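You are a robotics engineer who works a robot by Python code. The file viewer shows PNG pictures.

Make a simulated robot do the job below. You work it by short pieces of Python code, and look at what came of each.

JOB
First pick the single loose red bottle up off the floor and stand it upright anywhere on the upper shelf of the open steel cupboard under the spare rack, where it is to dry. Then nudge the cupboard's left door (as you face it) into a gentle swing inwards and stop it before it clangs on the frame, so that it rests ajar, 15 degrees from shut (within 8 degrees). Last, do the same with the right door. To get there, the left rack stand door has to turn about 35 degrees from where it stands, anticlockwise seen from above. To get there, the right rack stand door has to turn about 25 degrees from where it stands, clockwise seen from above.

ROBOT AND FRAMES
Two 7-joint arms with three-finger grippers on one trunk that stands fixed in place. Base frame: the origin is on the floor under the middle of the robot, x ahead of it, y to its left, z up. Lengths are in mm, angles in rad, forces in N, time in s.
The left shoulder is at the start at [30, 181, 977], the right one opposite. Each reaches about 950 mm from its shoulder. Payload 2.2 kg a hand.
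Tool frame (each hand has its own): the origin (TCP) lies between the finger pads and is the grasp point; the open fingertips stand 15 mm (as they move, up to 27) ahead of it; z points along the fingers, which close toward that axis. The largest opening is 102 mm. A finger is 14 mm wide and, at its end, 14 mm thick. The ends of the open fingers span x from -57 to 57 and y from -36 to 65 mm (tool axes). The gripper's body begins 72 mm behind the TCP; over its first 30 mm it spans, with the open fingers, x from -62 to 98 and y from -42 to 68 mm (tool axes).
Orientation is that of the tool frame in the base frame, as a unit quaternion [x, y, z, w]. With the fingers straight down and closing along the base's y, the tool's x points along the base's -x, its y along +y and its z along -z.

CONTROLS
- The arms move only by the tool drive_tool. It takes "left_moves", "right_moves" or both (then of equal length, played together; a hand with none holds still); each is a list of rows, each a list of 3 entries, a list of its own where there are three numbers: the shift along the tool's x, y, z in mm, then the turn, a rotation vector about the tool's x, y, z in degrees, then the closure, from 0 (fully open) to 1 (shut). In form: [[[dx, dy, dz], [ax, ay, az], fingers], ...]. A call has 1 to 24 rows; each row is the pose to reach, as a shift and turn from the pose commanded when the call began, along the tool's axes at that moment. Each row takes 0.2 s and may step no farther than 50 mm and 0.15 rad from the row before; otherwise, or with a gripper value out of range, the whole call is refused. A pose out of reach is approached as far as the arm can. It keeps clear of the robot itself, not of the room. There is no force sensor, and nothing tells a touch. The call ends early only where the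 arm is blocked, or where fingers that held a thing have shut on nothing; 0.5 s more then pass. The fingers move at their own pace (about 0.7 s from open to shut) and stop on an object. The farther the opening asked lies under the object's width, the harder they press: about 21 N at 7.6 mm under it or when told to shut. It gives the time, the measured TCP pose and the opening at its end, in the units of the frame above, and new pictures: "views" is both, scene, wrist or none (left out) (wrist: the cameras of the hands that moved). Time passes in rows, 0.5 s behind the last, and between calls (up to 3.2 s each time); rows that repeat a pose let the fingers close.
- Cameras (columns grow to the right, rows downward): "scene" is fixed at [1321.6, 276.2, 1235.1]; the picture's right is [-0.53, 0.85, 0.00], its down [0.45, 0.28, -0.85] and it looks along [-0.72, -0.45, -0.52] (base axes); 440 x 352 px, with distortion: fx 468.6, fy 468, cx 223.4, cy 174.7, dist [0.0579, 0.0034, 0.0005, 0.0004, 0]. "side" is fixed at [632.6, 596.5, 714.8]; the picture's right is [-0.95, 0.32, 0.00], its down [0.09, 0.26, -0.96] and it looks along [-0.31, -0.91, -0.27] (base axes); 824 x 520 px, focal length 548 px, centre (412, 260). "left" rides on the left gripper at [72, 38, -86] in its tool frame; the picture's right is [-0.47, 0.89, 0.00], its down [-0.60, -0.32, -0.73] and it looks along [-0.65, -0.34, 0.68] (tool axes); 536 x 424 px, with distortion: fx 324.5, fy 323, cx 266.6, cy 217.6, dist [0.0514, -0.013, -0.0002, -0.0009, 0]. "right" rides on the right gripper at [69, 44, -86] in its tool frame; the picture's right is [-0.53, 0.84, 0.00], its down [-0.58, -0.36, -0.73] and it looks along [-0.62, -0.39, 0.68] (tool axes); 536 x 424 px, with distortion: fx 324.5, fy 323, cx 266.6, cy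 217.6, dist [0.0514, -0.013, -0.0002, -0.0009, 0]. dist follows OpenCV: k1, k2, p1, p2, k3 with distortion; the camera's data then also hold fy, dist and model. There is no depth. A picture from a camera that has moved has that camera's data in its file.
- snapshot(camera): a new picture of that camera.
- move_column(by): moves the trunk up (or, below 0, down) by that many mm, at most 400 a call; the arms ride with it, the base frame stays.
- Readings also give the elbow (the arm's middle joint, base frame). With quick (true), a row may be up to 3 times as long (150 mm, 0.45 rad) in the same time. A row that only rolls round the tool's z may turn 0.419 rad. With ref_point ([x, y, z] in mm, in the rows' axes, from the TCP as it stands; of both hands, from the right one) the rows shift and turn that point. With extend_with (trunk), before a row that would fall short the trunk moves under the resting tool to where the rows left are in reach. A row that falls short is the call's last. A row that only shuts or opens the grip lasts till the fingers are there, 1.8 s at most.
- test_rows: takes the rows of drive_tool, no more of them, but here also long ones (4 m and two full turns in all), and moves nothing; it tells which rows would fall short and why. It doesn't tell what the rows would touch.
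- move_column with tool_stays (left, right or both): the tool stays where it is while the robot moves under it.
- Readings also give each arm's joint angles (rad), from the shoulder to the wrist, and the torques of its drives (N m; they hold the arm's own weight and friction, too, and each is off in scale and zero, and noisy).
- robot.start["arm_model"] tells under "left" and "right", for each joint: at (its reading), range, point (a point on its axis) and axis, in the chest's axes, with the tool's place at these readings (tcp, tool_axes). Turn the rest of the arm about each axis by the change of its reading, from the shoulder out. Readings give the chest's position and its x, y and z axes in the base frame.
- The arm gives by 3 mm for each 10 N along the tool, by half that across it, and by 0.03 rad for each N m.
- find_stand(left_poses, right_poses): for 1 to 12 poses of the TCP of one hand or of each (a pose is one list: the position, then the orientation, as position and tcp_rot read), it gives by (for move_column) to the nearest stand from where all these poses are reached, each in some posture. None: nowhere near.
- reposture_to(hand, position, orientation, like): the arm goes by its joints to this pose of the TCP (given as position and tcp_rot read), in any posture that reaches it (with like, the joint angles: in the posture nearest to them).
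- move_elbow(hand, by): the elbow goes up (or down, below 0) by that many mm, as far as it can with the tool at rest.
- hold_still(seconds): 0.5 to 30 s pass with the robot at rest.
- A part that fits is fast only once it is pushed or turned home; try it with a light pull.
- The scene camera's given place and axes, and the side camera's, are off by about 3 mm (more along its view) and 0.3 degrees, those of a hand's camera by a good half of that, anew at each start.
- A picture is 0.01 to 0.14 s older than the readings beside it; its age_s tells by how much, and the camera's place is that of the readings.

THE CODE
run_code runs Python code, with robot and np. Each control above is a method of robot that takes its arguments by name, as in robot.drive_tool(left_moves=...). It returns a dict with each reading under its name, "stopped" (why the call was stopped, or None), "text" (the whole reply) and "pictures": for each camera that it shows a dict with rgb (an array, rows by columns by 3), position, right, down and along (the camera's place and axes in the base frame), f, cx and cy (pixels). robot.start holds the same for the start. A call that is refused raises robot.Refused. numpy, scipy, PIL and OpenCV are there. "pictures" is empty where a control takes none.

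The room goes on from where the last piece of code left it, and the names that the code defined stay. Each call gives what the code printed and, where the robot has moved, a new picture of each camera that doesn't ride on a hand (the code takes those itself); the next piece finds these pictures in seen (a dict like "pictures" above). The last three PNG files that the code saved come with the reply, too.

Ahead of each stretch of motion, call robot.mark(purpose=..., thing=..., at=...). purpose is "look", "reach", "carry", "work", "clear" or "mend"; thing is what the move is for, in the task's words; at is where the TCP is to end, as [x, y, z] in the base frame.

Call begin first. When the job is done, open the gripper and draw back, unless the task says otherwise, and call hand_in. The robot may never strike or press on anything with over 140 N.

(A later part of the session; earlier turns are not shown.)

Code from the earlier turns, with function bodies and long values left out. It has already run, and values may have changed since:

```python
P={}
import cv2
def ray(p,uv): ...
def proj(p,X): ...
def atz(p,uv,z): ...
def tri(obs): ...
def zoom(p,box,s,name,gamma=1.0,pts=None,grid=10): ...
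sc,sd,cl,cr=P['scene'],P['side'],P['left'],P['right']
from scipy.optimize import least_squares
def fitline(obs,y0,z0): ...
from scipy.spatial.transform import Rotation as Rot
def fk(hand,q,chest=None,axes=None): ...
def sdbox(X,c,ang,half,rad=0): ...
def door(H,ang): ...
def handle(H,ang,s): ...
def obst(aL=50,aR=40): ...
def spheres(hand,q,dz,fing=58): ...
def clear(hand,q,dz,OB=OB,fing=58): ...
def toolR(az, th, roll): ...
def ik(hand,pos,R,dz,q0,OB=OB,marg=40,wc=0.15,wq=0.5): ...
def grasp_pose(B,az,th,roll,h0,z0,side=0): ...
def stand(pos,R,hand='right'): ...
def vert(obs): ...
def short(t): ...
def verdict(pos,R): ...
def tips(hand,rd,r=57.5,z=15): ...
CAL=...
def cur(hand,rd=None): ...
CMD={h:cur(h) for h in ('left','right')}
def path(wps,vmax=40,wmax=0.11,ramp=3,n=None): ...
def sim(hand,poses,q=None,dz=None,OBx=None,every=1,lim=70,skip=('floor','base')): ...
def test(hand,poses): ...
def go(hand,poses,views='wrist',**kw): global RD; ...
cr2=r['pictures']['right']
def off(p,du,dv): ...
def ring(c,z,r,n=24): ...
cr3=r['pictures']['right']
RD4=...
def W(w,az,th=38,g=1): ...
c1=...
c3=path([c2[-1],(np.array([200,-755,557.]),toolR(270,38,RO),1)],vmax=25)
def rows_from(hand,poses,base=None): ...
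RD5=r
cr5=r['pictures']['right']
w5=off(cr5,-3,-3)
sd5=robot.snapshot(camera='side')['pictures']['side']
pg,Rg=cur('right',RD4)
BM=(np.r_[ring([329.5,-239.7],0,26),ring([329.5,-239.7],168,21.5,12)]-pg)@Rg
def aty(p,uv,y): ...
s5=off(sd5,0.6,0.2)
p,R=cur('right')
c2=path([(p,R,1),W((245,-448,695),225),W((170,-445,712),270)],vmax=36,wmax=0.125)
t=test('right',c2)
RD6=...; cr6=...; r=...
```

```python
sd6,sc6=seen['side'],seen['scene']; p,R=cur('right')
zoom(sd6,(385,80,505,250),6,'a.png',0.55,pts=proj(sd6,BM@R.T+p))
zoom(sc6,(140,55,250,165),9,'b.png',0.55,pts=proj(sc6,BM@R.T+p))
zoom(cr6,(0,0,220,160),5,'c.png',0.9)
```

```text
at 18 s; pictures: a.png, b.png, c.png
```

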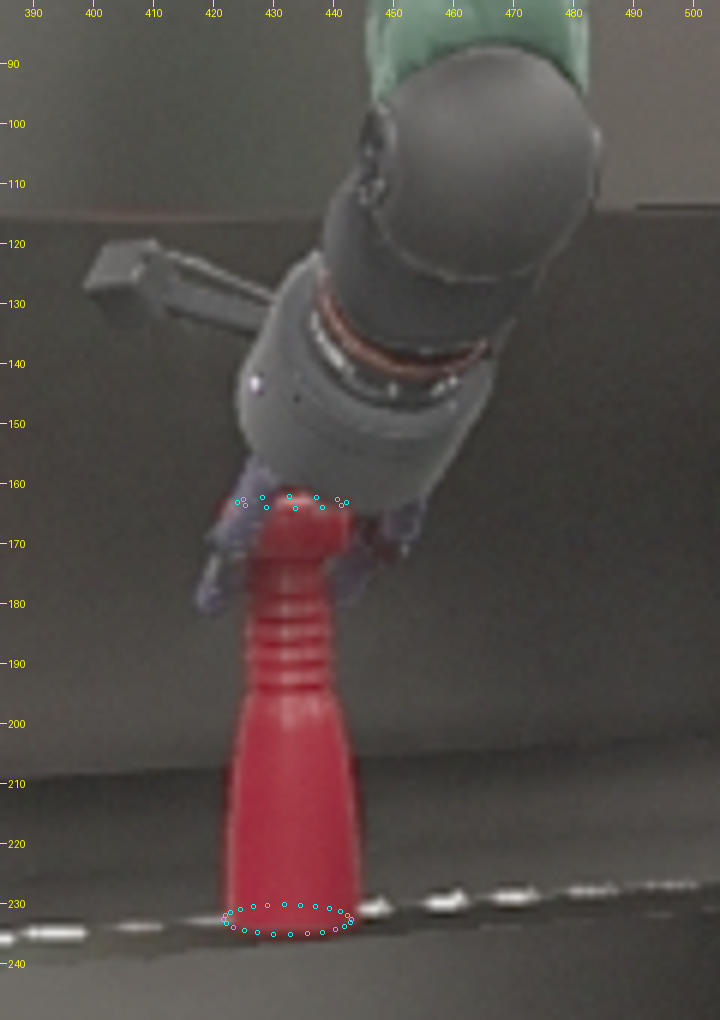

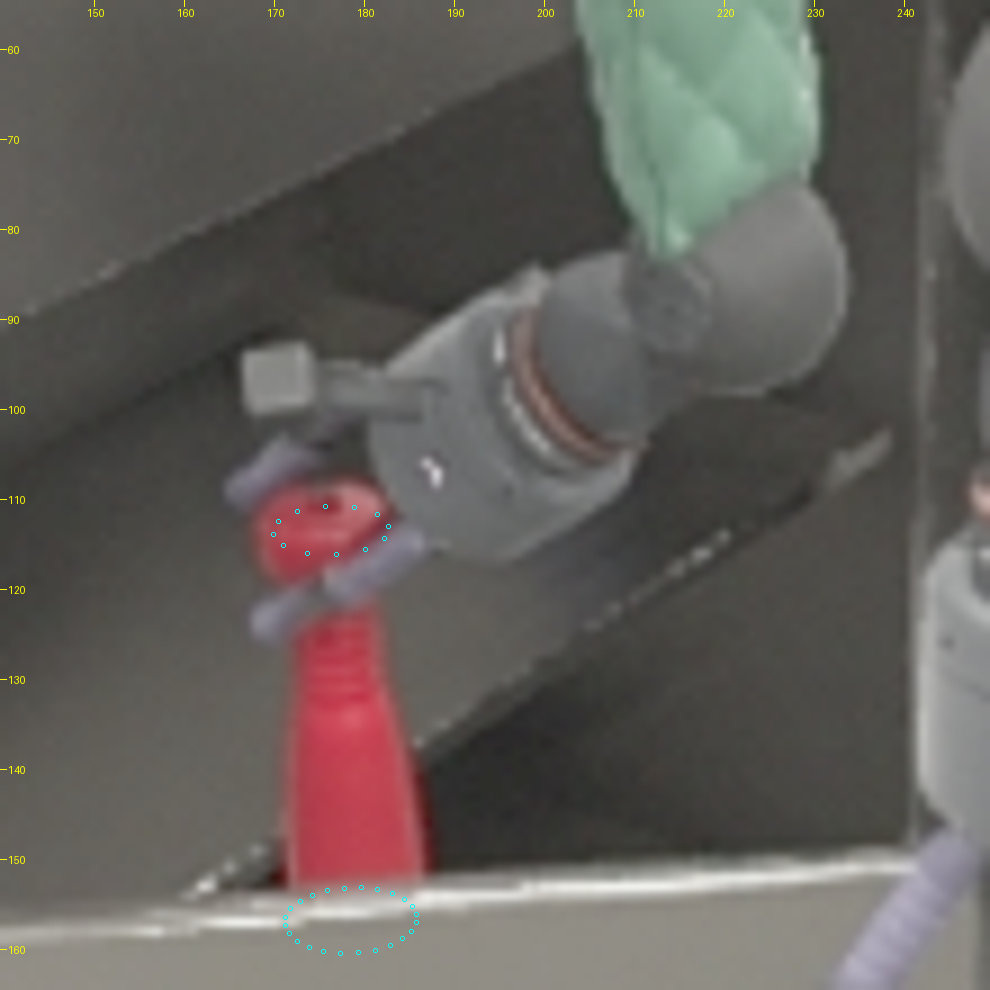

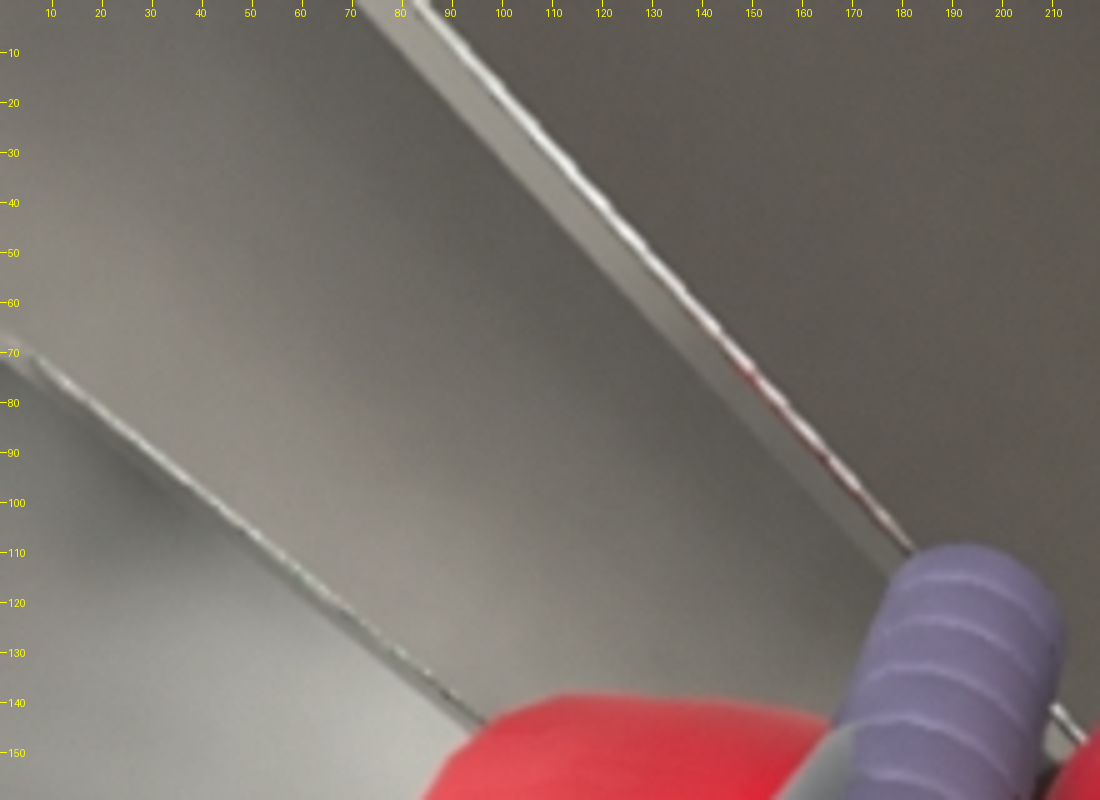

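```python
def corr(p,c):
    q=dict(p); A=np.array([p['right'],p['down'],p['along']]); A2=cv2.Rodrigues(np.radians(c[:3]))[0]@A
    q['right'],q['down'],q['along']=A2; q['position']=np.array(p['position'])+A.T@c[3:6]; return q
p,R=cur('right',RD6)
nibT=(np.array([329.5,-239.7,175.5])-pg)@Rg
CALx={k:list(v) for k,v in CAL.items()}
CALx['scene'].append((nibT@R.T+p,(176,109)))
p5,R5=cur('right',RD5); CALx['side'].append((nibT@R5.T+p5,(484,193.2)))
LINES={'shelf':[('side',sd,(371,236.8)),('side',sd,(446,230.8)),('side',sd,(538,223.8)),('scene',sc,(162.3,153)),('scene',sc,(217.5,115.6)),('w',cr,(96,0)),('w',cr,(301,236)),('w',cr6,(85,1)),('w',cr6,(150,74)),('w',cr6,(212,142.5))],
 'bottom':[('side',sd,(373,340.5)),('side',sd,(531,319)),('w',cr,(190,0)),('w',cr,(282,129)),('w',cr6,(12,75.5)),('w',cr6,(80,130))],
 'apron':[('side',sd,(400,116)),('side',sd,(500,114.4)),('side',sd,(110,119)),('scene',sc,(150,85.7)),('scene',sc,(200,60.8)),('scene',sc,(0,158)),('w',cr,(0,139)),('w',cr,(255,314)),('w',cr,(320,362))]}
PTS=[[('w',cr2,(257.5,111.8)),('side',sd,(422.3,412)),('w',cr3,(308,198)),('scene',sc,(248.9,271.6))],
     [('scene',sc,(248,150.5)),('side',sd,(363,127))],[('scene',sc,(243.5,315.3)),('side',sd,(371,470.5)),('w',cr2,(299,151.5)),('w',cr3,(342,198))],
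     [('scene',sc,(200.5,100.7)),('side',sd,(539,203))],[('scene',sc,(294.6,241)),('side',sd,(535,403)),('w',cr5,(223,299))],[('scene',sc,(34,340)),('side',sd,(153,381))]]
def res(x):
    C={'side':x[0:6],'scene':x[6:12],'w':x[12:18]}; out=[]
    for k in ('side','scene'):
        pc=corr(P[k],C[k])
        for X,uv in CALx[k]: out+=list((proj(pc,X)[0]-uv)/0.7)
    d=np.array([np.cos(x[18]),np.sin(x[18]),0])
    for i,(k,ob) in enumerate(LINES.items()):
        p0=np.array([170,x[19+2*i],x[20+2*i]])
        for c,pp,uv in ob:
            o,v=ray(corr(pp,C[c]),uv); n=np.cross(d,p0-o); out.append(v@n/np.linalg.norm(n)*pp['f']/0.8)
    for i,ob in enumerate(PTS):
        for c,pp,uv in ob: out+=list((proj(corr(pp,C[c]),x[25+3*i:28+3*i])[0]-uv)/(3 if c=='w' else 1))
    for k,s in (('side',1),('scene',1),('w',.6)): out+=list(C[k]/np.array([.3,.3,.3,3,3,5])/s)
    return np.array(out)
x0=np.r_[np.zeros(19),-703,400,-684,125,-671,693,np.concatenate([tri([(pp,uv) for c,pp,uv in ob])[0] for ob in PTS])]
S=least_squares(res,x0,diff_step=None,jac='3-point'); x=S.x; sg=np.sqrt(np.diag(np.linalg.inv(S.jac.T@S.jac)))
print(x[:18].reshape(3,6),np.degrees(x[18]),x[19:25],sg[19:25],x[25:].reshape(-1,3),np.sqrt(np.mean(S.fun**2)),np.abs(S.fun).max())
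CC={'side':x[0:6],'scene':x[6:12],'w':x[12:18]}
s6=corr(sd6,CC['side']); w6=corr(cr6,CC['w'])
print('cam top',aty(s6,(407,119.5),p[1]+50)-p,'base',aty(s6,(433,235.7),p[1]+25)-p)
print('ceiling corner',[aty(w6,(449,191),y) for y in (-1080,-1100)])
```

```text
[[ 0.1  -0.03 -0.13  1.34 -0.66  0.42]
 [ 0.28 -0.06 -0.08 -0.48 -0.44 -0.68]
 [-0.    0.15  0.2  -0.57  0.16  0.63]] 0.2880756131450426 [-702.45  397.21 -685.85  122.63 -668.93  689.7 ] [1.2  1.68 1.32 2.33 2.31 1.36] [[ 331.21 -239.83  175.22]
 [ 438.15 -199.35  683.89]
 [ 438.96 -198.69  104.79]
 [-236.62 -804.36  435.12]
 [ 141.43 -167.58  197.95]
 [ 832.75 -668.06  107.21]] 0.5113298865942546 2.5025852546405947
cam top [ 77.93  50.   111.41] base [   5.58   25.   -159.4 ]
ceiling corner [array([ -425.35, -1080.  ,   378.47]), array([ -452.14, -1100.  ,   367.13])]
at 18 s; pictures: none, as the robot has not moved
```

```python
CMD['right']=cur('right'); p,R=CMD['right']
c3=path([(p,R,1),(np.array([170,-670,567.5]),R,1),(np.array([170,-725,564.5]),R,1),(np.array([170,-754,561.]),R,1)],vmax=18)
t=test('right',c3); print(t,len(c3))
if t.startswith('every'):
    robot.mark(purpose='carry',thing='red bottle',at=[170,-754,556])
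    r=go('right',c3); RD7=r
    cr7=r['pictures']['right']
    zoom(cr7,(0,0,536,424),2,'a.png',0.8,grid=20)
    sd7=robot.snapshot(camera='side')['pictures']['side']; sc7=robot.snapshot(camera='scene')['pictures']['scene']
    p,R=cur('right')
    zoom(sd7,(375,90,475,250),6,'b.png',0.55,pts=proj(corr(sd7,CC['side']),ring(p,398,26)))
    zoom(sc7,(120,50,220,165),8,'c.png',0.55,pts=proj(corr(sc7,CC['scene']),ring(p,398,26)))
```

```text
every row is in reach 10
stopped: None
right_position [171.2, -754.1, 563.0]
right_tcp_rot [0.897, -0.001, -0.002, 0.441]
right_opening 45.9
right_joint angles [1.262, 0.538, 0.473, 1.674, -2.735, 0.838, -1.752]
right_joint torques [-3.18, -22.17, -13.54, -4.21, -0.14, 1.62, 0.02]
right_elbow [114.1, -503.8, 1039.7]
chest [0.6, -2.6, 915.0] err [ 1.2 -0.1  2. ] [ 0.1  -0.1  -0.05]
at 21 s; pictures: scene, side, a.png, b.png, c.png
```

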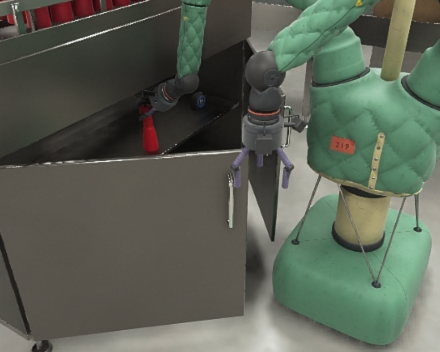

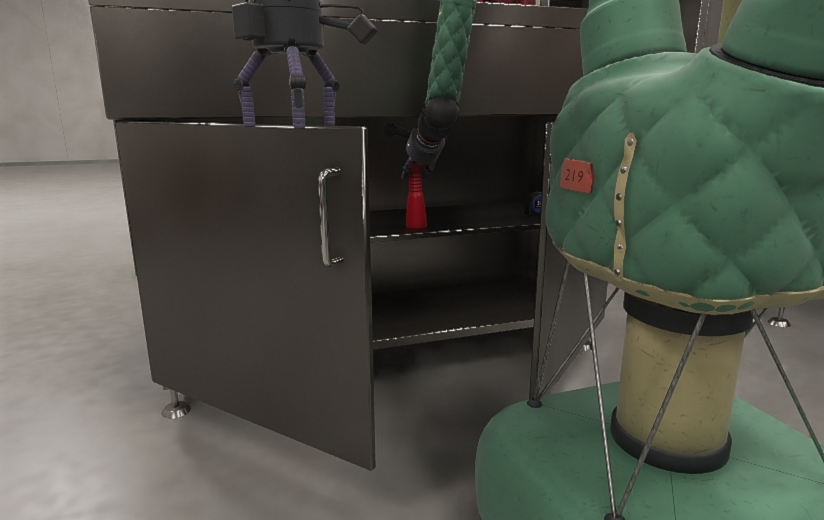

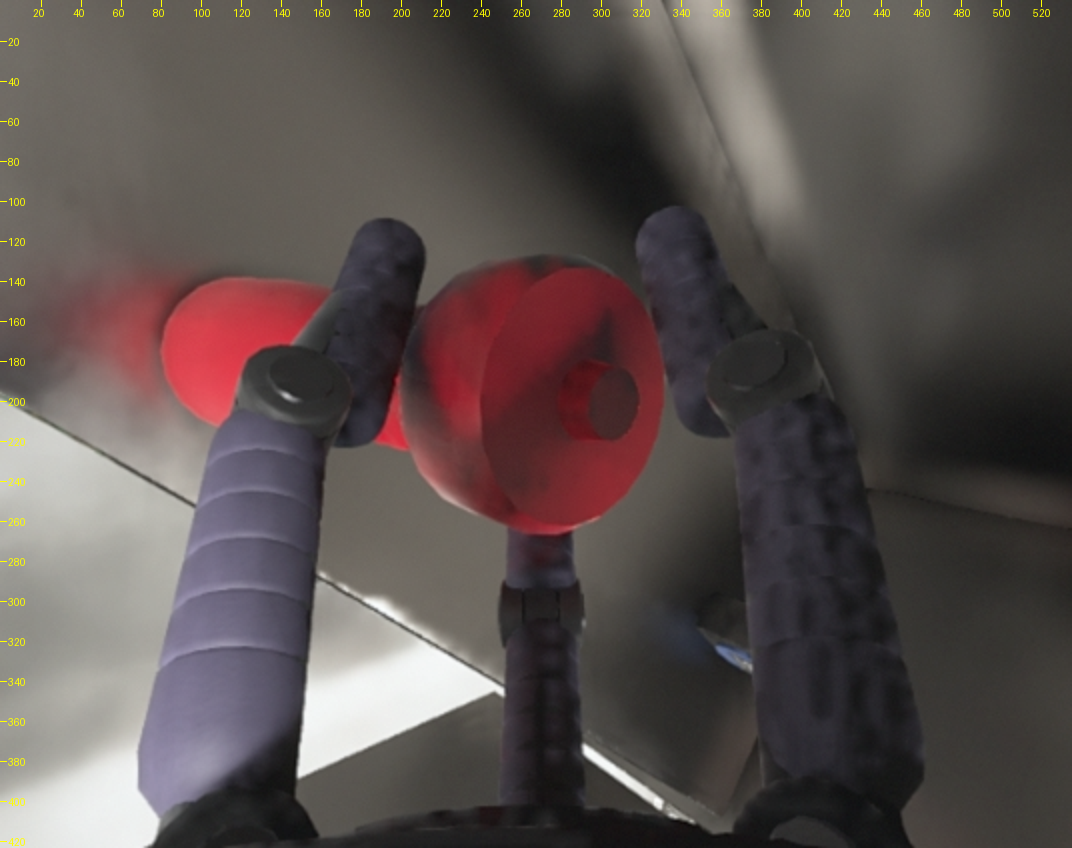

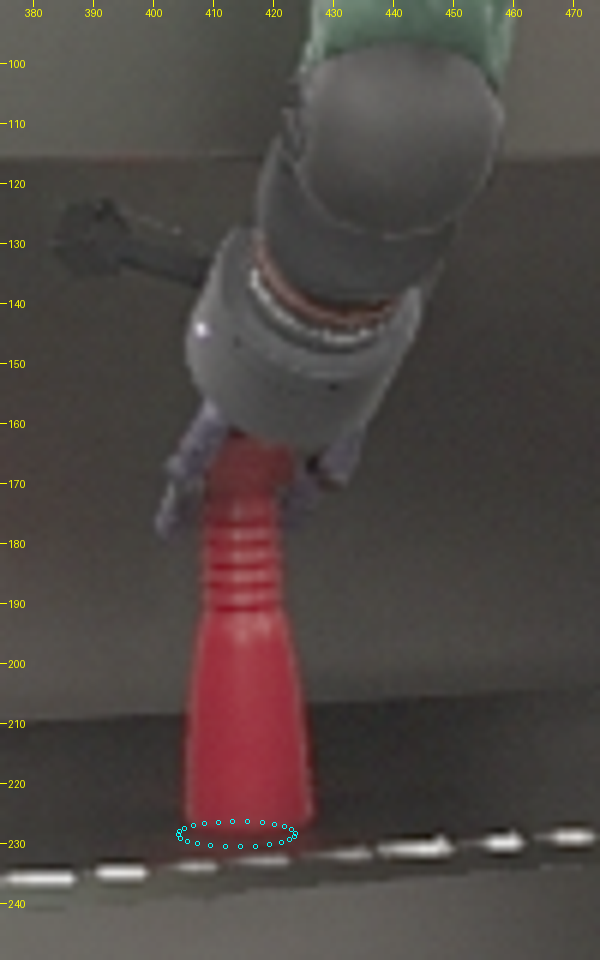

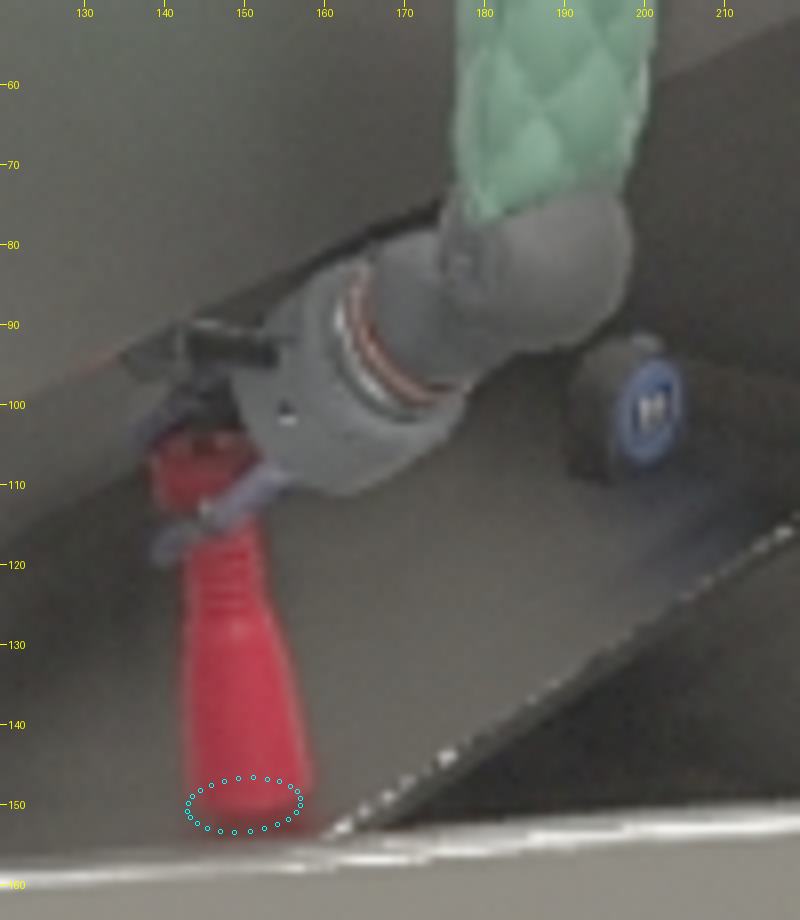

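```python
CMD['right']=cur('right'); p,R=CMD['right']
d=np.array([0,-4,-8.])
c4=[(p+d*k,R,1) for k in (0.35,0.7,0.9,1)]
robot.mark(purpose='carry',thing='red bottle',at=[float(x) for x in p+d])
r=go('right',c4); RD8=r
cr8=r['pictures']['right']
zoom(cr8,(0,0,536,424),2,'a.png',0.8,grid=20)
sd8=robot.snapshot(camera='side')['pictures']['side']
p,R=cur('right')
zoom(sd8,(375,90,475,250),6,'b.png',0.55,pts=proj(corr(sd8,CC['side']),ring(p,398,26)))
```

```text
stopped: None
right_position [169.6, -758.6, 556.0]
right_tcp_rot [0.897, 0.0, -0.002, 0.441]
right_opening 45.9
right_joint angles [1.267, 0.559, 0.469, 1.653, -2.74, 0.834, -1.754]
right_joint torques [-3.2, -18.42, -11.89, -3.41, -0.25, 0.64, 0.05]
right_elbow [111.3, -508.2, 1034.2]
chest [2.9, -2.2, 917.1] err [-1.6 -0.5  1. ] [-0.    0.05 -0.1 ]
at 22 s; pictures: scene, side, a.png, b.png
```

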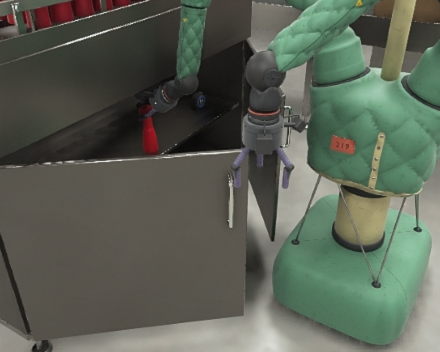

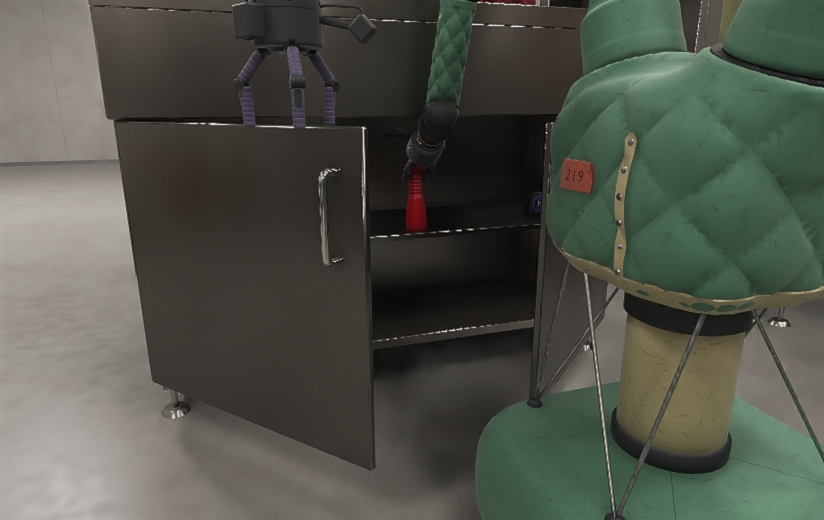

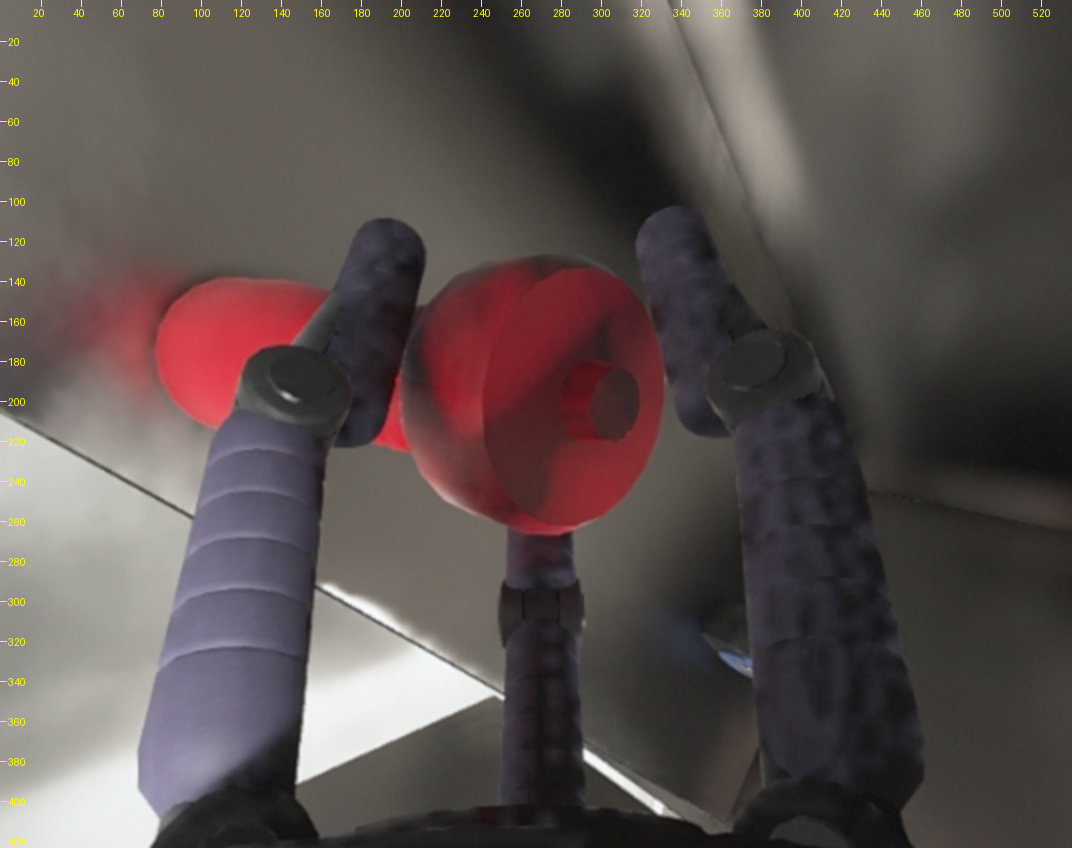

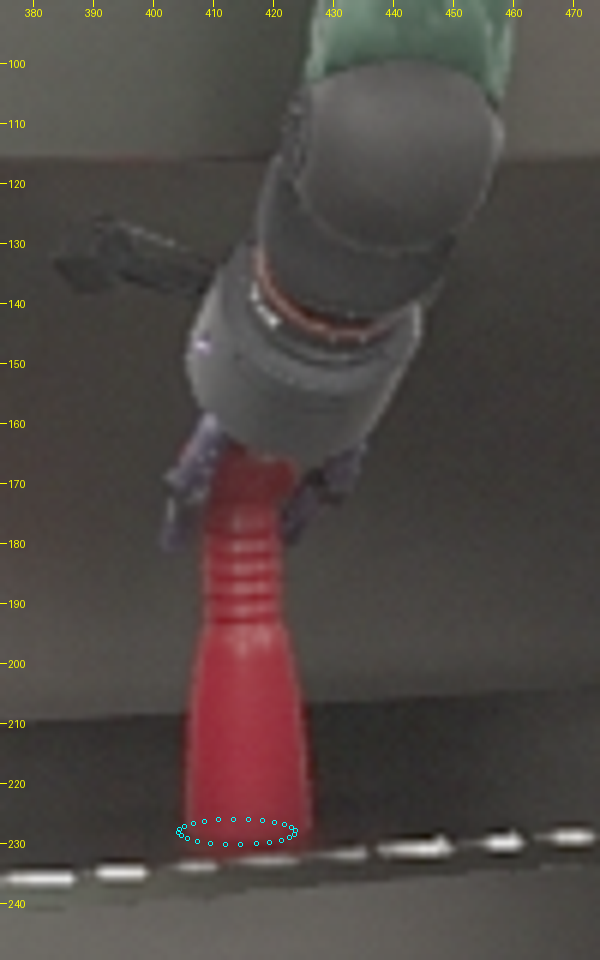

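```python
p,R=CMD['right']
o1=[(p,R,g) for g in (0.56,0.45,0.25,0.0)]
o2=path([(p,R,0),(p+[0,50,3],R,0),(p+[0,165,6],R,0)],vmax=28)
t=test('right',o1+o2); print(t)
if t.startswith('every'):
    robot.mark(purpose='clear',thing='red bottle',at=[float(x) for x in o2[-1][0]])
    r=go('right',o1+o2); RD9=r
    cr9=r['pictures']['right']
    zoom(cr9,(0,0,536,424),2,'a.png',0.8,grid=20)
```

```text
every row is in reach
stopped: None
right_position [170.4, -593.7, 560.0]
right_tcp_rot [0.897, -0.001, -0.001, 0.441]
right_opening 100.0
right_joint angles [1.121, 0.445, 0.654, 1.99, -2.681, 1.22, -1.592]
right_joint torques [-3.83, -16.91, -10.41, -0.67, 0.01, 1.63, 0.08]
right_elbow [144.7, -480.6, 1042.2]
chest [3.2, -2.4, 916.6] err [-0.8 -0.6 -1. ] [0.   0.1  0.05]
at 27 s; pictures: scene, side, a.png
```

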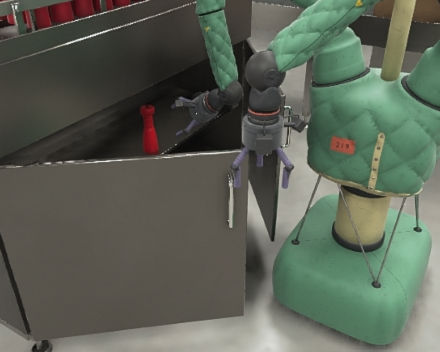

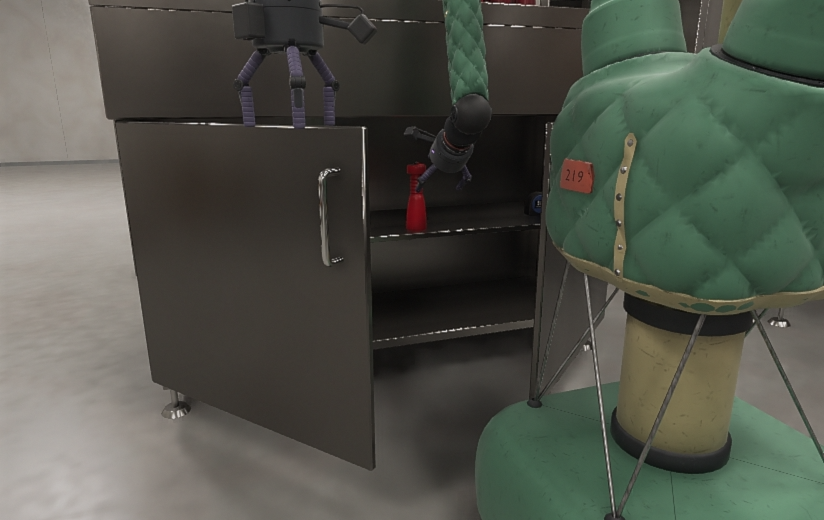

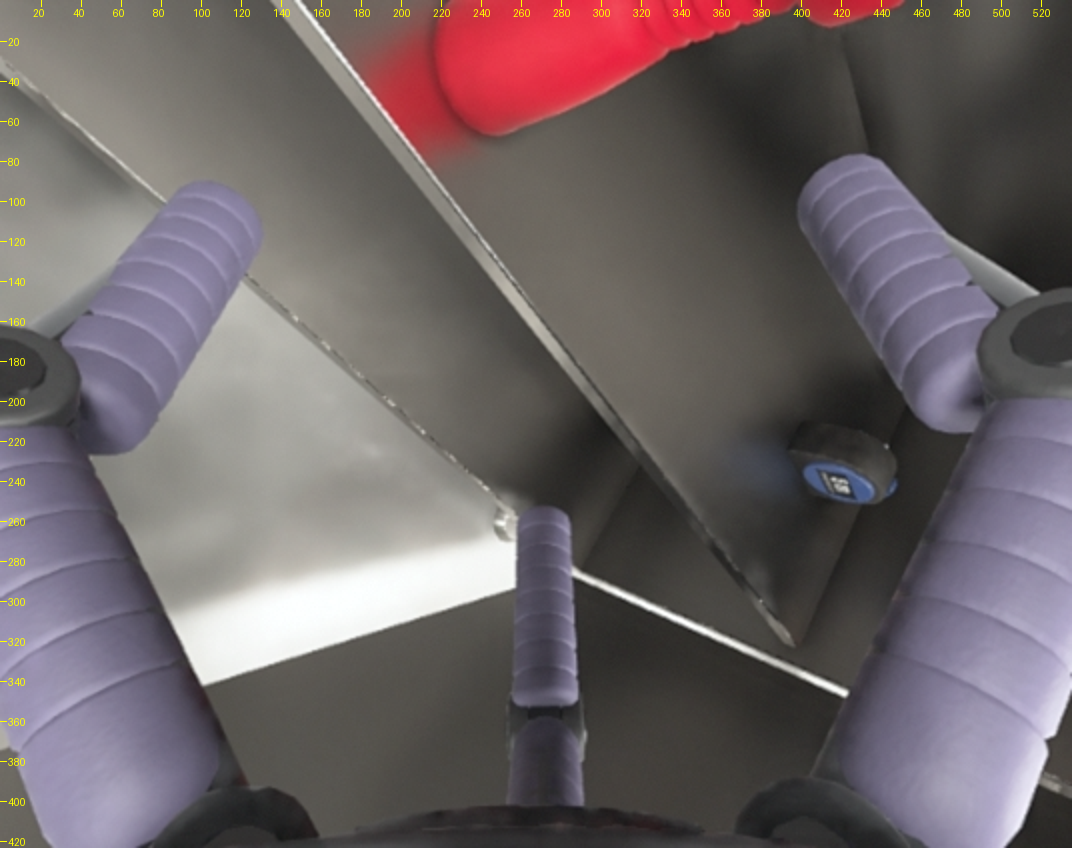

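```python
Wc=lambda p:corr(p,CC['w']); Sd=corr(sd,CC['side']); Sc=corr(sc,CC['scene'])
pts=np.array([atz(Wc(c),uv,106) for c,uv in [(cr9,(101,342)),(cr9,(257,293)),(cr6,(0,385)),(cr6,(249,301)),(cr5,(168,0)),(cr5,(168,130)),(cr7,(149,389)),(cr7,(247,346))]])
print(pts); k=np.polyfit(pts[:,0],pts[:,1],1); print(np.degrees(np.arctan(k[0])))
print('R inner edge',vert([(Sd,(544,130)),(Sd,(531.5,360)),(Sc,(270.7,238)),(Sc,(278,135)),(Wc(cr5),(291,263)),(Wc(cr5),(535,353))]))
print('R outer edge',vert([(Sd,(551,130)),(Sd,(537.5,360)),(Sc,(273.8,238)),(Sc,(281.5,135))]))
print('L inner',[atz(Wc(cr),uv,106) for uv in [(303,159),(381,0)]], vert([(Wc(cr2),(303,156)),(Wc(cr2),(425,161.5)),(Wc(cr3),(345,207)),(Wc(cr3),(535,241)),(Sd,(366.5,140)),(Sd,(375,465))]))
HL=np.array([827.,-673.]);HR=np.array([-393.,-679.]);OB=obst()
def Lpose(a,z,r=550,off=0,g=0,th=90):
    an=np.radians(180-a);u=np.array([np.cos(an),np.sin(an)]);n=np.array([u[1],-u[0]])
    return (np.r_[HL+u*r+n*off,z],toolR(180-a,th,60),g)
def Rpose(a,z,r=480,off=0,g=0,th=70):
    an=np.radians(a);u=np.array([np.cos(an),np.sin(an)]);n=np.array([-u[1],u[0]])
    return (np.r_[HR+u*r+n*off,z],toolR(180+a,th,0),g)
for dz in (140,240,340):
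    print('dz',dz)
    sim('right',[Lpose(50,720),Lpose(50,670),Lpose(15,670)],np.array([0.2,0.6,0.3,1.6,-0.5,0.6,-0.2]),dz,skip=('Ldoor','Lh','base','floor'))
    sim('right',[Rpose(40,720),Rpose(40,670),Rpose(15,670)],np.array([1.5,0.4,0.6,2.0,-2,0.6,-0.2]),dz,skip=('Rdoor','Rh','base','floor'))
```

```text
[[ -66.82 -407.32  106.  ]
 [-322.02 -623.39  106.  ]
 [  13.01 -341.71  106.  ]
 [-327.06 -631.98  106.  ]
 [-162.23 -487.97  106.  ]
 [ -22.32 -372.7   106.  ]
 [-208.74 -525.21  106.  ]
 [-388.04 -674.41  106.  ]]
39.9792256916982
R inner edge (array([  83.66, -283.64]), array([-1.23,  2.19, -0.98,  0.25,  0.69, -0.15]))
R outer edge (array([  73.67, -276.19]), array([-1.48,  1.49, -0.52,  0.51]))
L inner [array([ 827.71, -680.56,  106.  ]), array([ 569.24, -373.85,  106.  ])] (array([ 430.78, -207.53]), array([ 1.34,  0.87, -1.1 , -0.79, -0.3 ,  0.81]))
dz 140
0 [ 473. -252.  720.] [ 0.27  0.61  0.66  1.5  -0.9   0.43  0.39] 0.0 {}
1 [ 473. -252.  670.] [ 0.31  0.73  0.67  1.41 -1.    0.4   0.46] 0.0 {}
2 [ 296. -531.  670.] [ 0.99  0.73  0.26  1.72 -0.94  0.24 -0.88] 0.0 {'apron': (66, 'fing')}
0 [ -25. -370.  720.] [ 1.55  0.22  0.95  2.19 -2.76  0.82  0.59] 0.0 {}
1 [ -25. -370.  670.] [ 1.55  0.36  1.01  2.01 -2.77  0.86  0.61] 0.0 {}
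2 [  71. -555.  670.] [ 1.3   0.61  0.41  1.82 -1.63  0.44  0.07] 0.0 {'apron': (61, 'fing')}
dz 240
0 [ 473. -252.  720.] [ 0.34  0.81  0.78  1.21 -1.02  0.39  0.45] 0.0 {}
1 [ 473. -252.  670.] [ 0.38  0.95  0.78  1.09 -1.06  0.37  0.46] 0.0 {}
2 [ 296. -531.  670.] [ 1.02  0.96  0.32  1.47 -1.11  0.2  -0.74] 0.0 {'apron': (66, 'fing')}
0 [ -25. -370.  720.] [ 1.55  0.58  0.97  1.89 -2.79  0.9   0.63] 0.0 {}
1 [ -25. -370.  670.] [ 1.55  0.71  1.01  1.7  -2.78  0.88  0.62] 0.0 {}
2 [  71. -555.  670.] [ 1.32  0.87  0.44  1.57 -1.75  0.44  0.17] 0.0 {'apron': (61, 'fing')}
dz 340
0 [ 473. -252.  720.] [ 0.41  1.11  0.75  0.96 -1.07  0.37  0.44] 0.0 {}
1 [ 473. -252.  670.] [ 0.44  1.29  0.7   0.8  -1.03  0.37  0.36] 0.0 {}
2 [ 296. -531.  670.] [ 1.06  1.26  0.26  1.21 -1.02  0.2  -0.86] 0.0 {'apron': (66, 'fing')}
0 [ -25. -370.  720.] [ 1.55  0.92  0.89  1.61 -2.79  0.89  0.63] 0.0 {}
1 [ -25. -370.  670.] [ 1.56  1.06  0.9   1.42 -2.77  0.85  0.6 ] 0.0 {}
2 [  71. -555.  670.] [ 1.33  1.19  0.36  1.31 -1.74  0.44  0.14] 0.0 {'apron': (61, 'fing')}
at 27 s; pictures: none, as the robot has not moved
```

```python
HL=np.array([828.5,-673.]);HR=np.array([-390.,-673.]);OB=obst()
def down(X0,lean=0,lh=180):
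    ax=np.array([np.sin(np.radians(lh)),-np.cos(np.radians(lh)),0])
    return Rot.from_rotvec(ax*np.radians(lean)).as_matrix()@toolR(X0,90,0)
def Lpose(a,z,r=550,off=0,g=0):
    an=np.radians(180-a);u=np.array([np.cos(an),np.sin(an)]);n=np.array([u[1],-u[0]])
    return (np.r_[HL+u*r+n*off,z],down(240-a),g)
def Rpose(a,z,r=480,off=0,g=0):
    an=np.radians(a);u=np.array([np.cos(an),np.sin(an)]);n=np.array([-u[1],u[0]])
    return (np.r_[HR+u*r+n*off,z],down(180+a,16,190),g)
print(Rpose(40,700)[1][:,2])
pl=lambda ps:[[float(x) for x in list(p)+list(Rot.from_matrix(R).as_quat())] for p,R,g in ps]
print(robot.find_stand(right_poses=pl([Lpose(50,730),Lpose(50,670),Lpose(15,670),Rpose(40,740),Rpose(40,670),Rpose(15,670)]))['text'])
for dz in (140,200):
    sim('right',[Rpose(40,740),Rpose(40,670),Rpose(15,670)],np.array([1.5,0.5,0.6,2.0,-2,0.6,-0.2]),dz,skip=('Rdoor','Rh','base','floor'))
print(fitline([(Sd,(110,6)),(Sd,(580,28)),(Sc,(0,64)),(Sc,(100,32.5)),(Sc,(190,3))],-670,900),fitline([(Sd,(400,-2)),(Sd,(580,7.5)),(Sc,(0,40)),(Sc,(130,4))],-670,950))
```

```text
[-0.27 -0.05 -0.96]
by: 200.0
0 [ -22. -364.  740.] [ 1.53  0.12  0.87  2.22 -2.54  0.53  0.37] 0.0 {}
1 [ -22. -364.  670.] [ 1.53  0.32  0.97  1.99 -2.61  0.6   0.45] 0.0 {}
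2 [  74. -549.  670.] [ 1.32  0.6   0.39  1.84 -1.6   0.36  0.  ] 0.0 {'apron': (65, 'fing')}
0 [ -22. -364.  740.] [ 1.53  0.34  0.9   2.06 -2.62  0.61  0.46] 0.0 {}
1 [ -22. -364.  670.] [ 1.53  0.53  0.97  1.82 -2.64  0.63  0.48] 0.0 {}
2 [  74. -549.  670.] [ 1.33  0.75  0.42  1.69 -1.71  0.36  0.11] 0.0 {'apron': (65, 'fing')}
(array([-662.35,  897.26]), np.float64(0.2633596206552407), array([-0.75,  0.75, -0.3 , -0.28,  0.58])) (array([-666.39,  943.5 ]), np.float64(-0.14900495504347414), array([-1.41,  1.4 , -0.95,  0.96]))
at 27 s; pictures: scene, side
```

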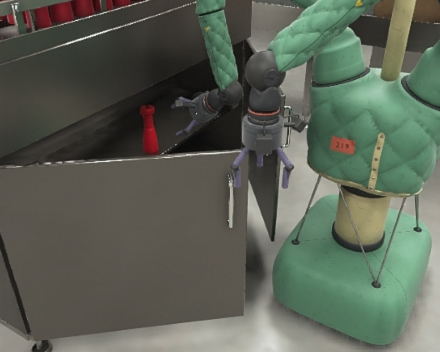

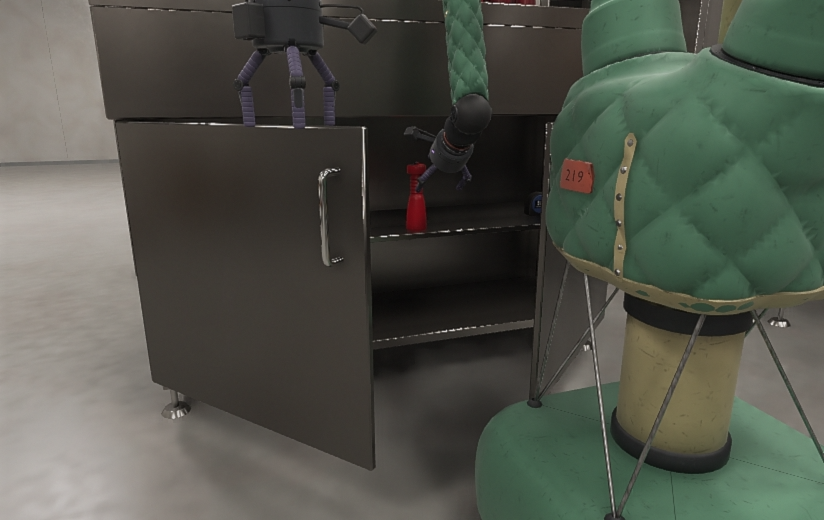

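```python
robot.mark(purpose='reach',thing="cupboard's left door",at=[float(x) for x in Lpose(50,672)[0]])
RD=robot.move_column(by=210); print(RD['text'])
CMD={h:cur(h) for h in ('left','right')}
p,R=CMD['right']
d1=path([(p,R,0),(np.array([270,-470,765.]),toolR(205,62,75),0),Lpose(50,735)],vmax=40,wmax=0.145,ramp=2)
print(len(d1)); q=sim('right',d1,every=2)
print(test('right',d1[1::2]+[Lpose(50,672)]+[Lpose(a,672) for a in (40,30,20,14)]+[Lpose(15,740),Rpose(40,740),Rpose(40,672),Rpose(28,672),Rpose(14,672),Rpose(15,770)]))
```

```text
time_s: 30.1
left_position: [550.1, -108.7, 914.0]
left_tcp_rot: [-0.001, 1.0, 0.001, -0.001]
left_opening: 100.1
left_joint angles: [-0.49, 0.972, 0.098, 1.382, -0.396, 0.899, 0.771]
left_joint torques: [-11.27, -20.48, -19.61, -8.09, -0.02, 0.02, -0.03]
left_elbow: [328.0, 86.7, 1334.7]
right_position: [168.3, -593.3, 768.0]
right_tcp_rot: [0.897, -0.001, -0.002, 0.441]
right_opening: 100.0
right_joint angles: [1.124, 0.449, 0.653, 1.991, -2.684, 1.222, -1.59]
right_joint torques: [-3.82, -17.8, -10.2, -0.3, 0.12, 1.5, 0.03]
right_elbow: [141.4, -479.1, 1251.5]
trunk travel left (down, up): [-211.0, 329.0]
chest position: [2.9, -3.3, 1124.9]
chest axes: [[1.0, 0.0, -0.0026], [0.0, 1.0, 0.0022], [0.0026, -0.0022, 1.0]]
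23
0 [ 171. -589.  768.] [ 1.09  0.46  0.65  1.98 -2.62  1.2  -1.57] 0.0 {'apron': (24, 'fing')}
2 [ 187. -569.  768.] [ 0.96  0.46  0.62  1.95 -2.31  1.1  -1.48] 0.0 {'apron': (44, 'fing')}
4 [ 205. -546.  767.] [ 0.85  0.49  0.54  1.93 -1.97  0.99 -1.43] 0.0 {}
6 [ 226. -522.  767.] [ 0.78  0.55  0.41  1.92 -1.66  0.9  -1.42] 0.0 {}
8 [ 249. -495.  766.] [ 0.73  0.57  0.35  1.88 -1.36  0.84 -1.41] 0.0 {}
10 [ 274. -465.  765.] [ 0.69  0.59  0.32  1.84 -1.11  0.78 -1.35] 0.0 {}
12 [ 303. -433.  763.] [ 0.65  0.6   0.32  1.81 -0.93  0.73 -1.2 ] 0.0 {}
14 [ 335. -397.  759.] [ 0.59  0.6   0.33  1.79 -0.81  0.66 -0.98] 0.0 {}
16 [ 371. -360.  753.] [ 0.52  0.62  0.35  1.78 -0.76  0.58 -0.67] 0.0 {}
18 [ 409. -320.  747.] [ 0.43  0.64  0.38  1.75 -0.79  0.5  -0.29] 0.0 {'Ldoor': (49, 'fing')}
20 [ 450. -278.  740.] [ 0.33  0.68  0.42  1.69 -0.88  0.44  0.16] 0.0 {'Ldoor': (31, 'fing')}
22 [ 475. -252.  735.] [ 0.27  0.7   0.46  1.64 -0.95  0.42  0.45] 0.0 {'Ldoor': (34, 'fing')}
every row is in reach
at 30 s; pictures: scene, side
```

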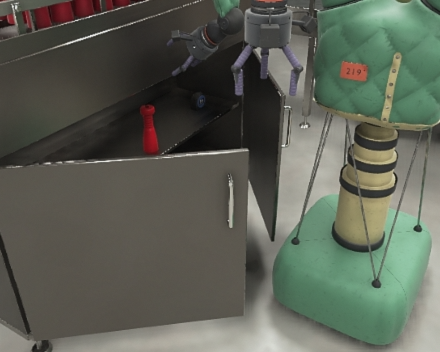

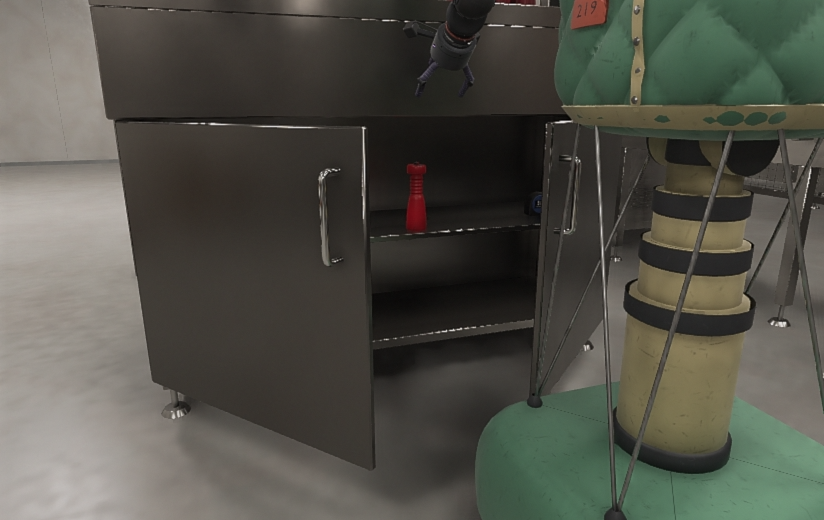

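```python
sd10,sc10=seen['side'],seen['scene']
robot.mark(purpose='reach',thing="cupboard's left door",at=[float(x) for x in Lpose(50,672)[0]])
r=go('right',d1); cr11=r['pictures']['right']
def dpts(H,an,z=684,rs=np.arange(300,614,26)):
    u=np.array([np.cos(an),np.sin(an)]);n=np.array([-u[1],u[0]])
    return np.array([np.r_[H+u*r+n*s,z] for r in rs for s in (-6,6)])
zoom(cr11,(0,0,536,424),2,'a.png',0.8,grid=20,pts=proj(Wc(cr11),dpts(HL,np.radians(130))))
```

```text
stopped: None
right_position [476.4, -250.1, 737.0]
right_tcp_rot [-0.088, 0.996, 0.0, 0.001]
right_opening 100.0
right_joint angles [0.26, 0.553, 0.714, 1.475, -0.869, 0.447, 0.363]
right_joint torques [-7.72, -19.48, -12.87, -3.6, 0.0, 0.13, -0.04]
right_elbow [306.9, -311.4, 1267.5]
chest [4.3, -1.7, 1124.4] err [1.43 1.58 2.  ] [ 0.01 -0.11 -0.1 ]
at 35 s; pictures: scene, side, a.png
```

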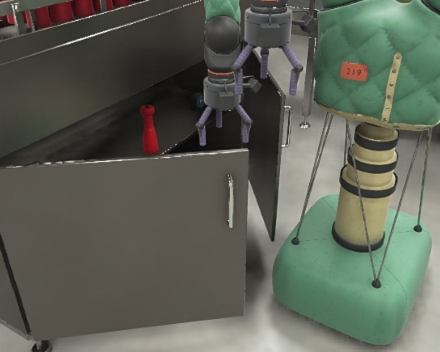

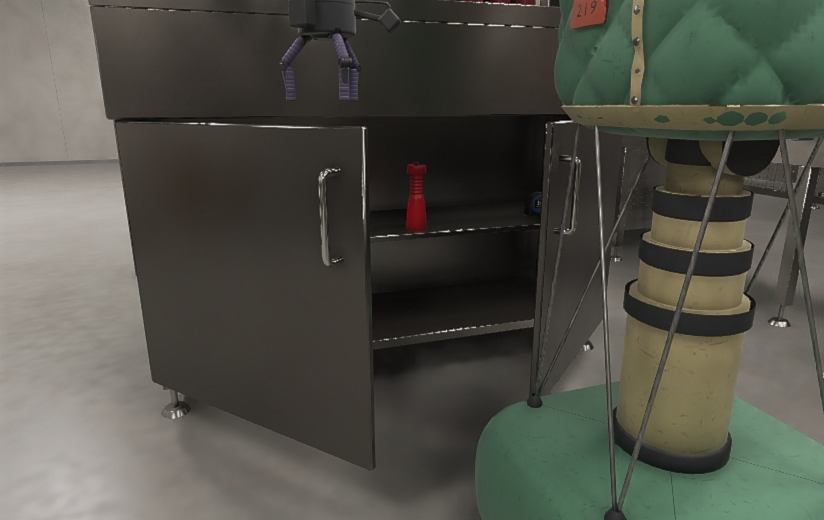

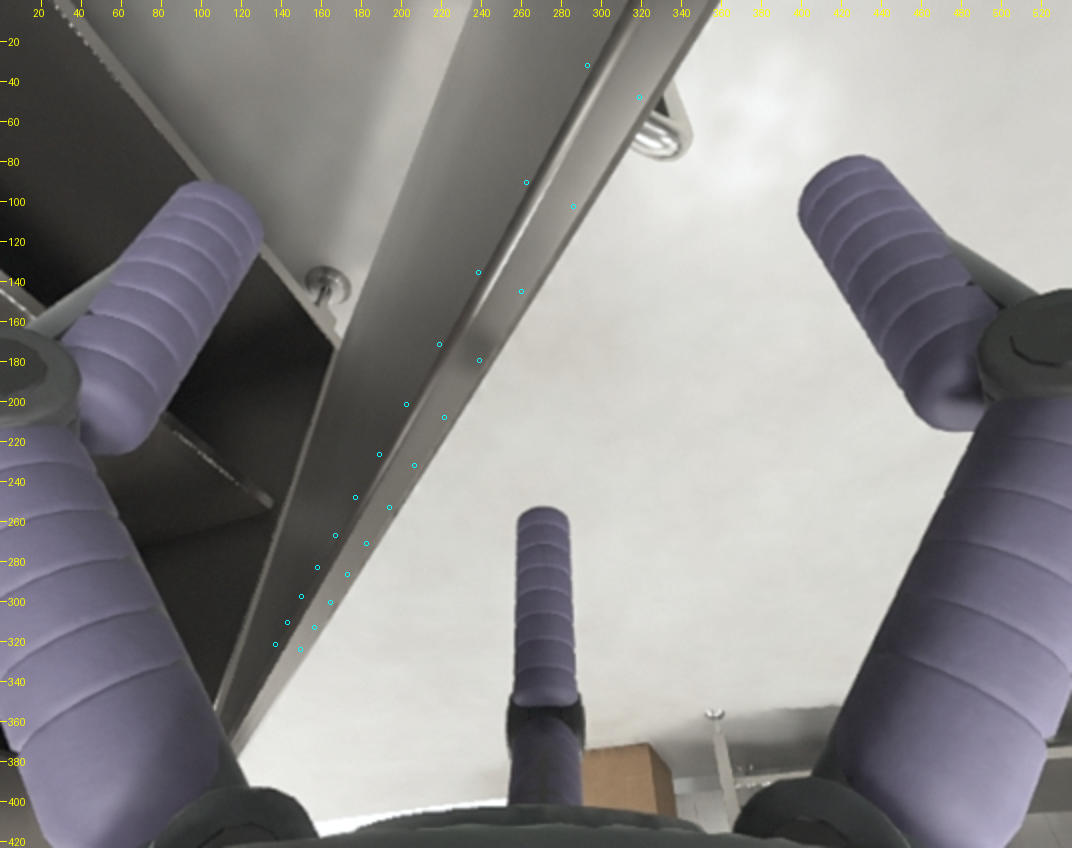

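```python
CMD['right']=cur('right'); p,R=CMD['right']
d2=path([(p,R,0),Lpose(50,672,r=545,off=2)],vmax=25,ramp=2)
ang=50-np.cumsum([0.5,0.9,1.4,2.0,2.6,3.2,3.4,3.2,2.9,2.6,2.3,1.9,1.6,1.2,0.8,0.4])
d3=[Lpose(a,672,r=545,off=2) for a in ang]
t=test('right',d2+d3); print(t)
if t.startswith('every'):
    r=go('right',d2,views='none')
    if r['stopped'] is None:
        robot.mark(purpose='work',thing="cupboard's left door",at=[float(x) for x in d3[-1][0]])
        r=go('right',d3,views='both'); cr12=r['pictures']['right']; pic12=r['pictures']
        zoom(cr12,(0,0,536,424),2,'a.png',0.8,grid=20,pts=proj(Wc(cr12),dpts(HL,np.radians(165))))
```

```text
every row is in reach
stopped: None
right_position [480.2, -254.1, 673.1]
right_tcp_rot [-0.088, 0.996, 0.001, 0.002]
right_opening 100.0
right_joint angles [0.312, 0.702, 0.752, 1.326, -0.956, 0.407, 0.407]
right_joint torques [-7.26, -19.49, -12.64, -3.97, -0.04, 0.15, 0.08]
right_elbow [327.2, -315.1, 1212.8]
chest [4.4, -1.7, 1124.5] err [0.49 0.12 1.1 ] [-0.09 -0.24 -0.1 ]
stopped: None
right_position [313.9, -494.0, 672.5]
right_tcp_rot [-0.347, 0.938, 0.002, 0.001]
right_opening 100.0
right_joint angles [0.922, 0.665, 0.412, 1.679, -1.117, 0.227, -0.553]
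right_joint torques [-4.7, -20.65, -11.99, -2.41, -0.01, 0.28, -0.01]
right_elbow [212.8, -474.8, 1235.0]
chest [3.1, -2.9, 1124.6] err [-0.26 -1.22  0.5 ] [-0.17 -0.19  0.3 ]
at 40 s; pictures: scene, side, a.png
```

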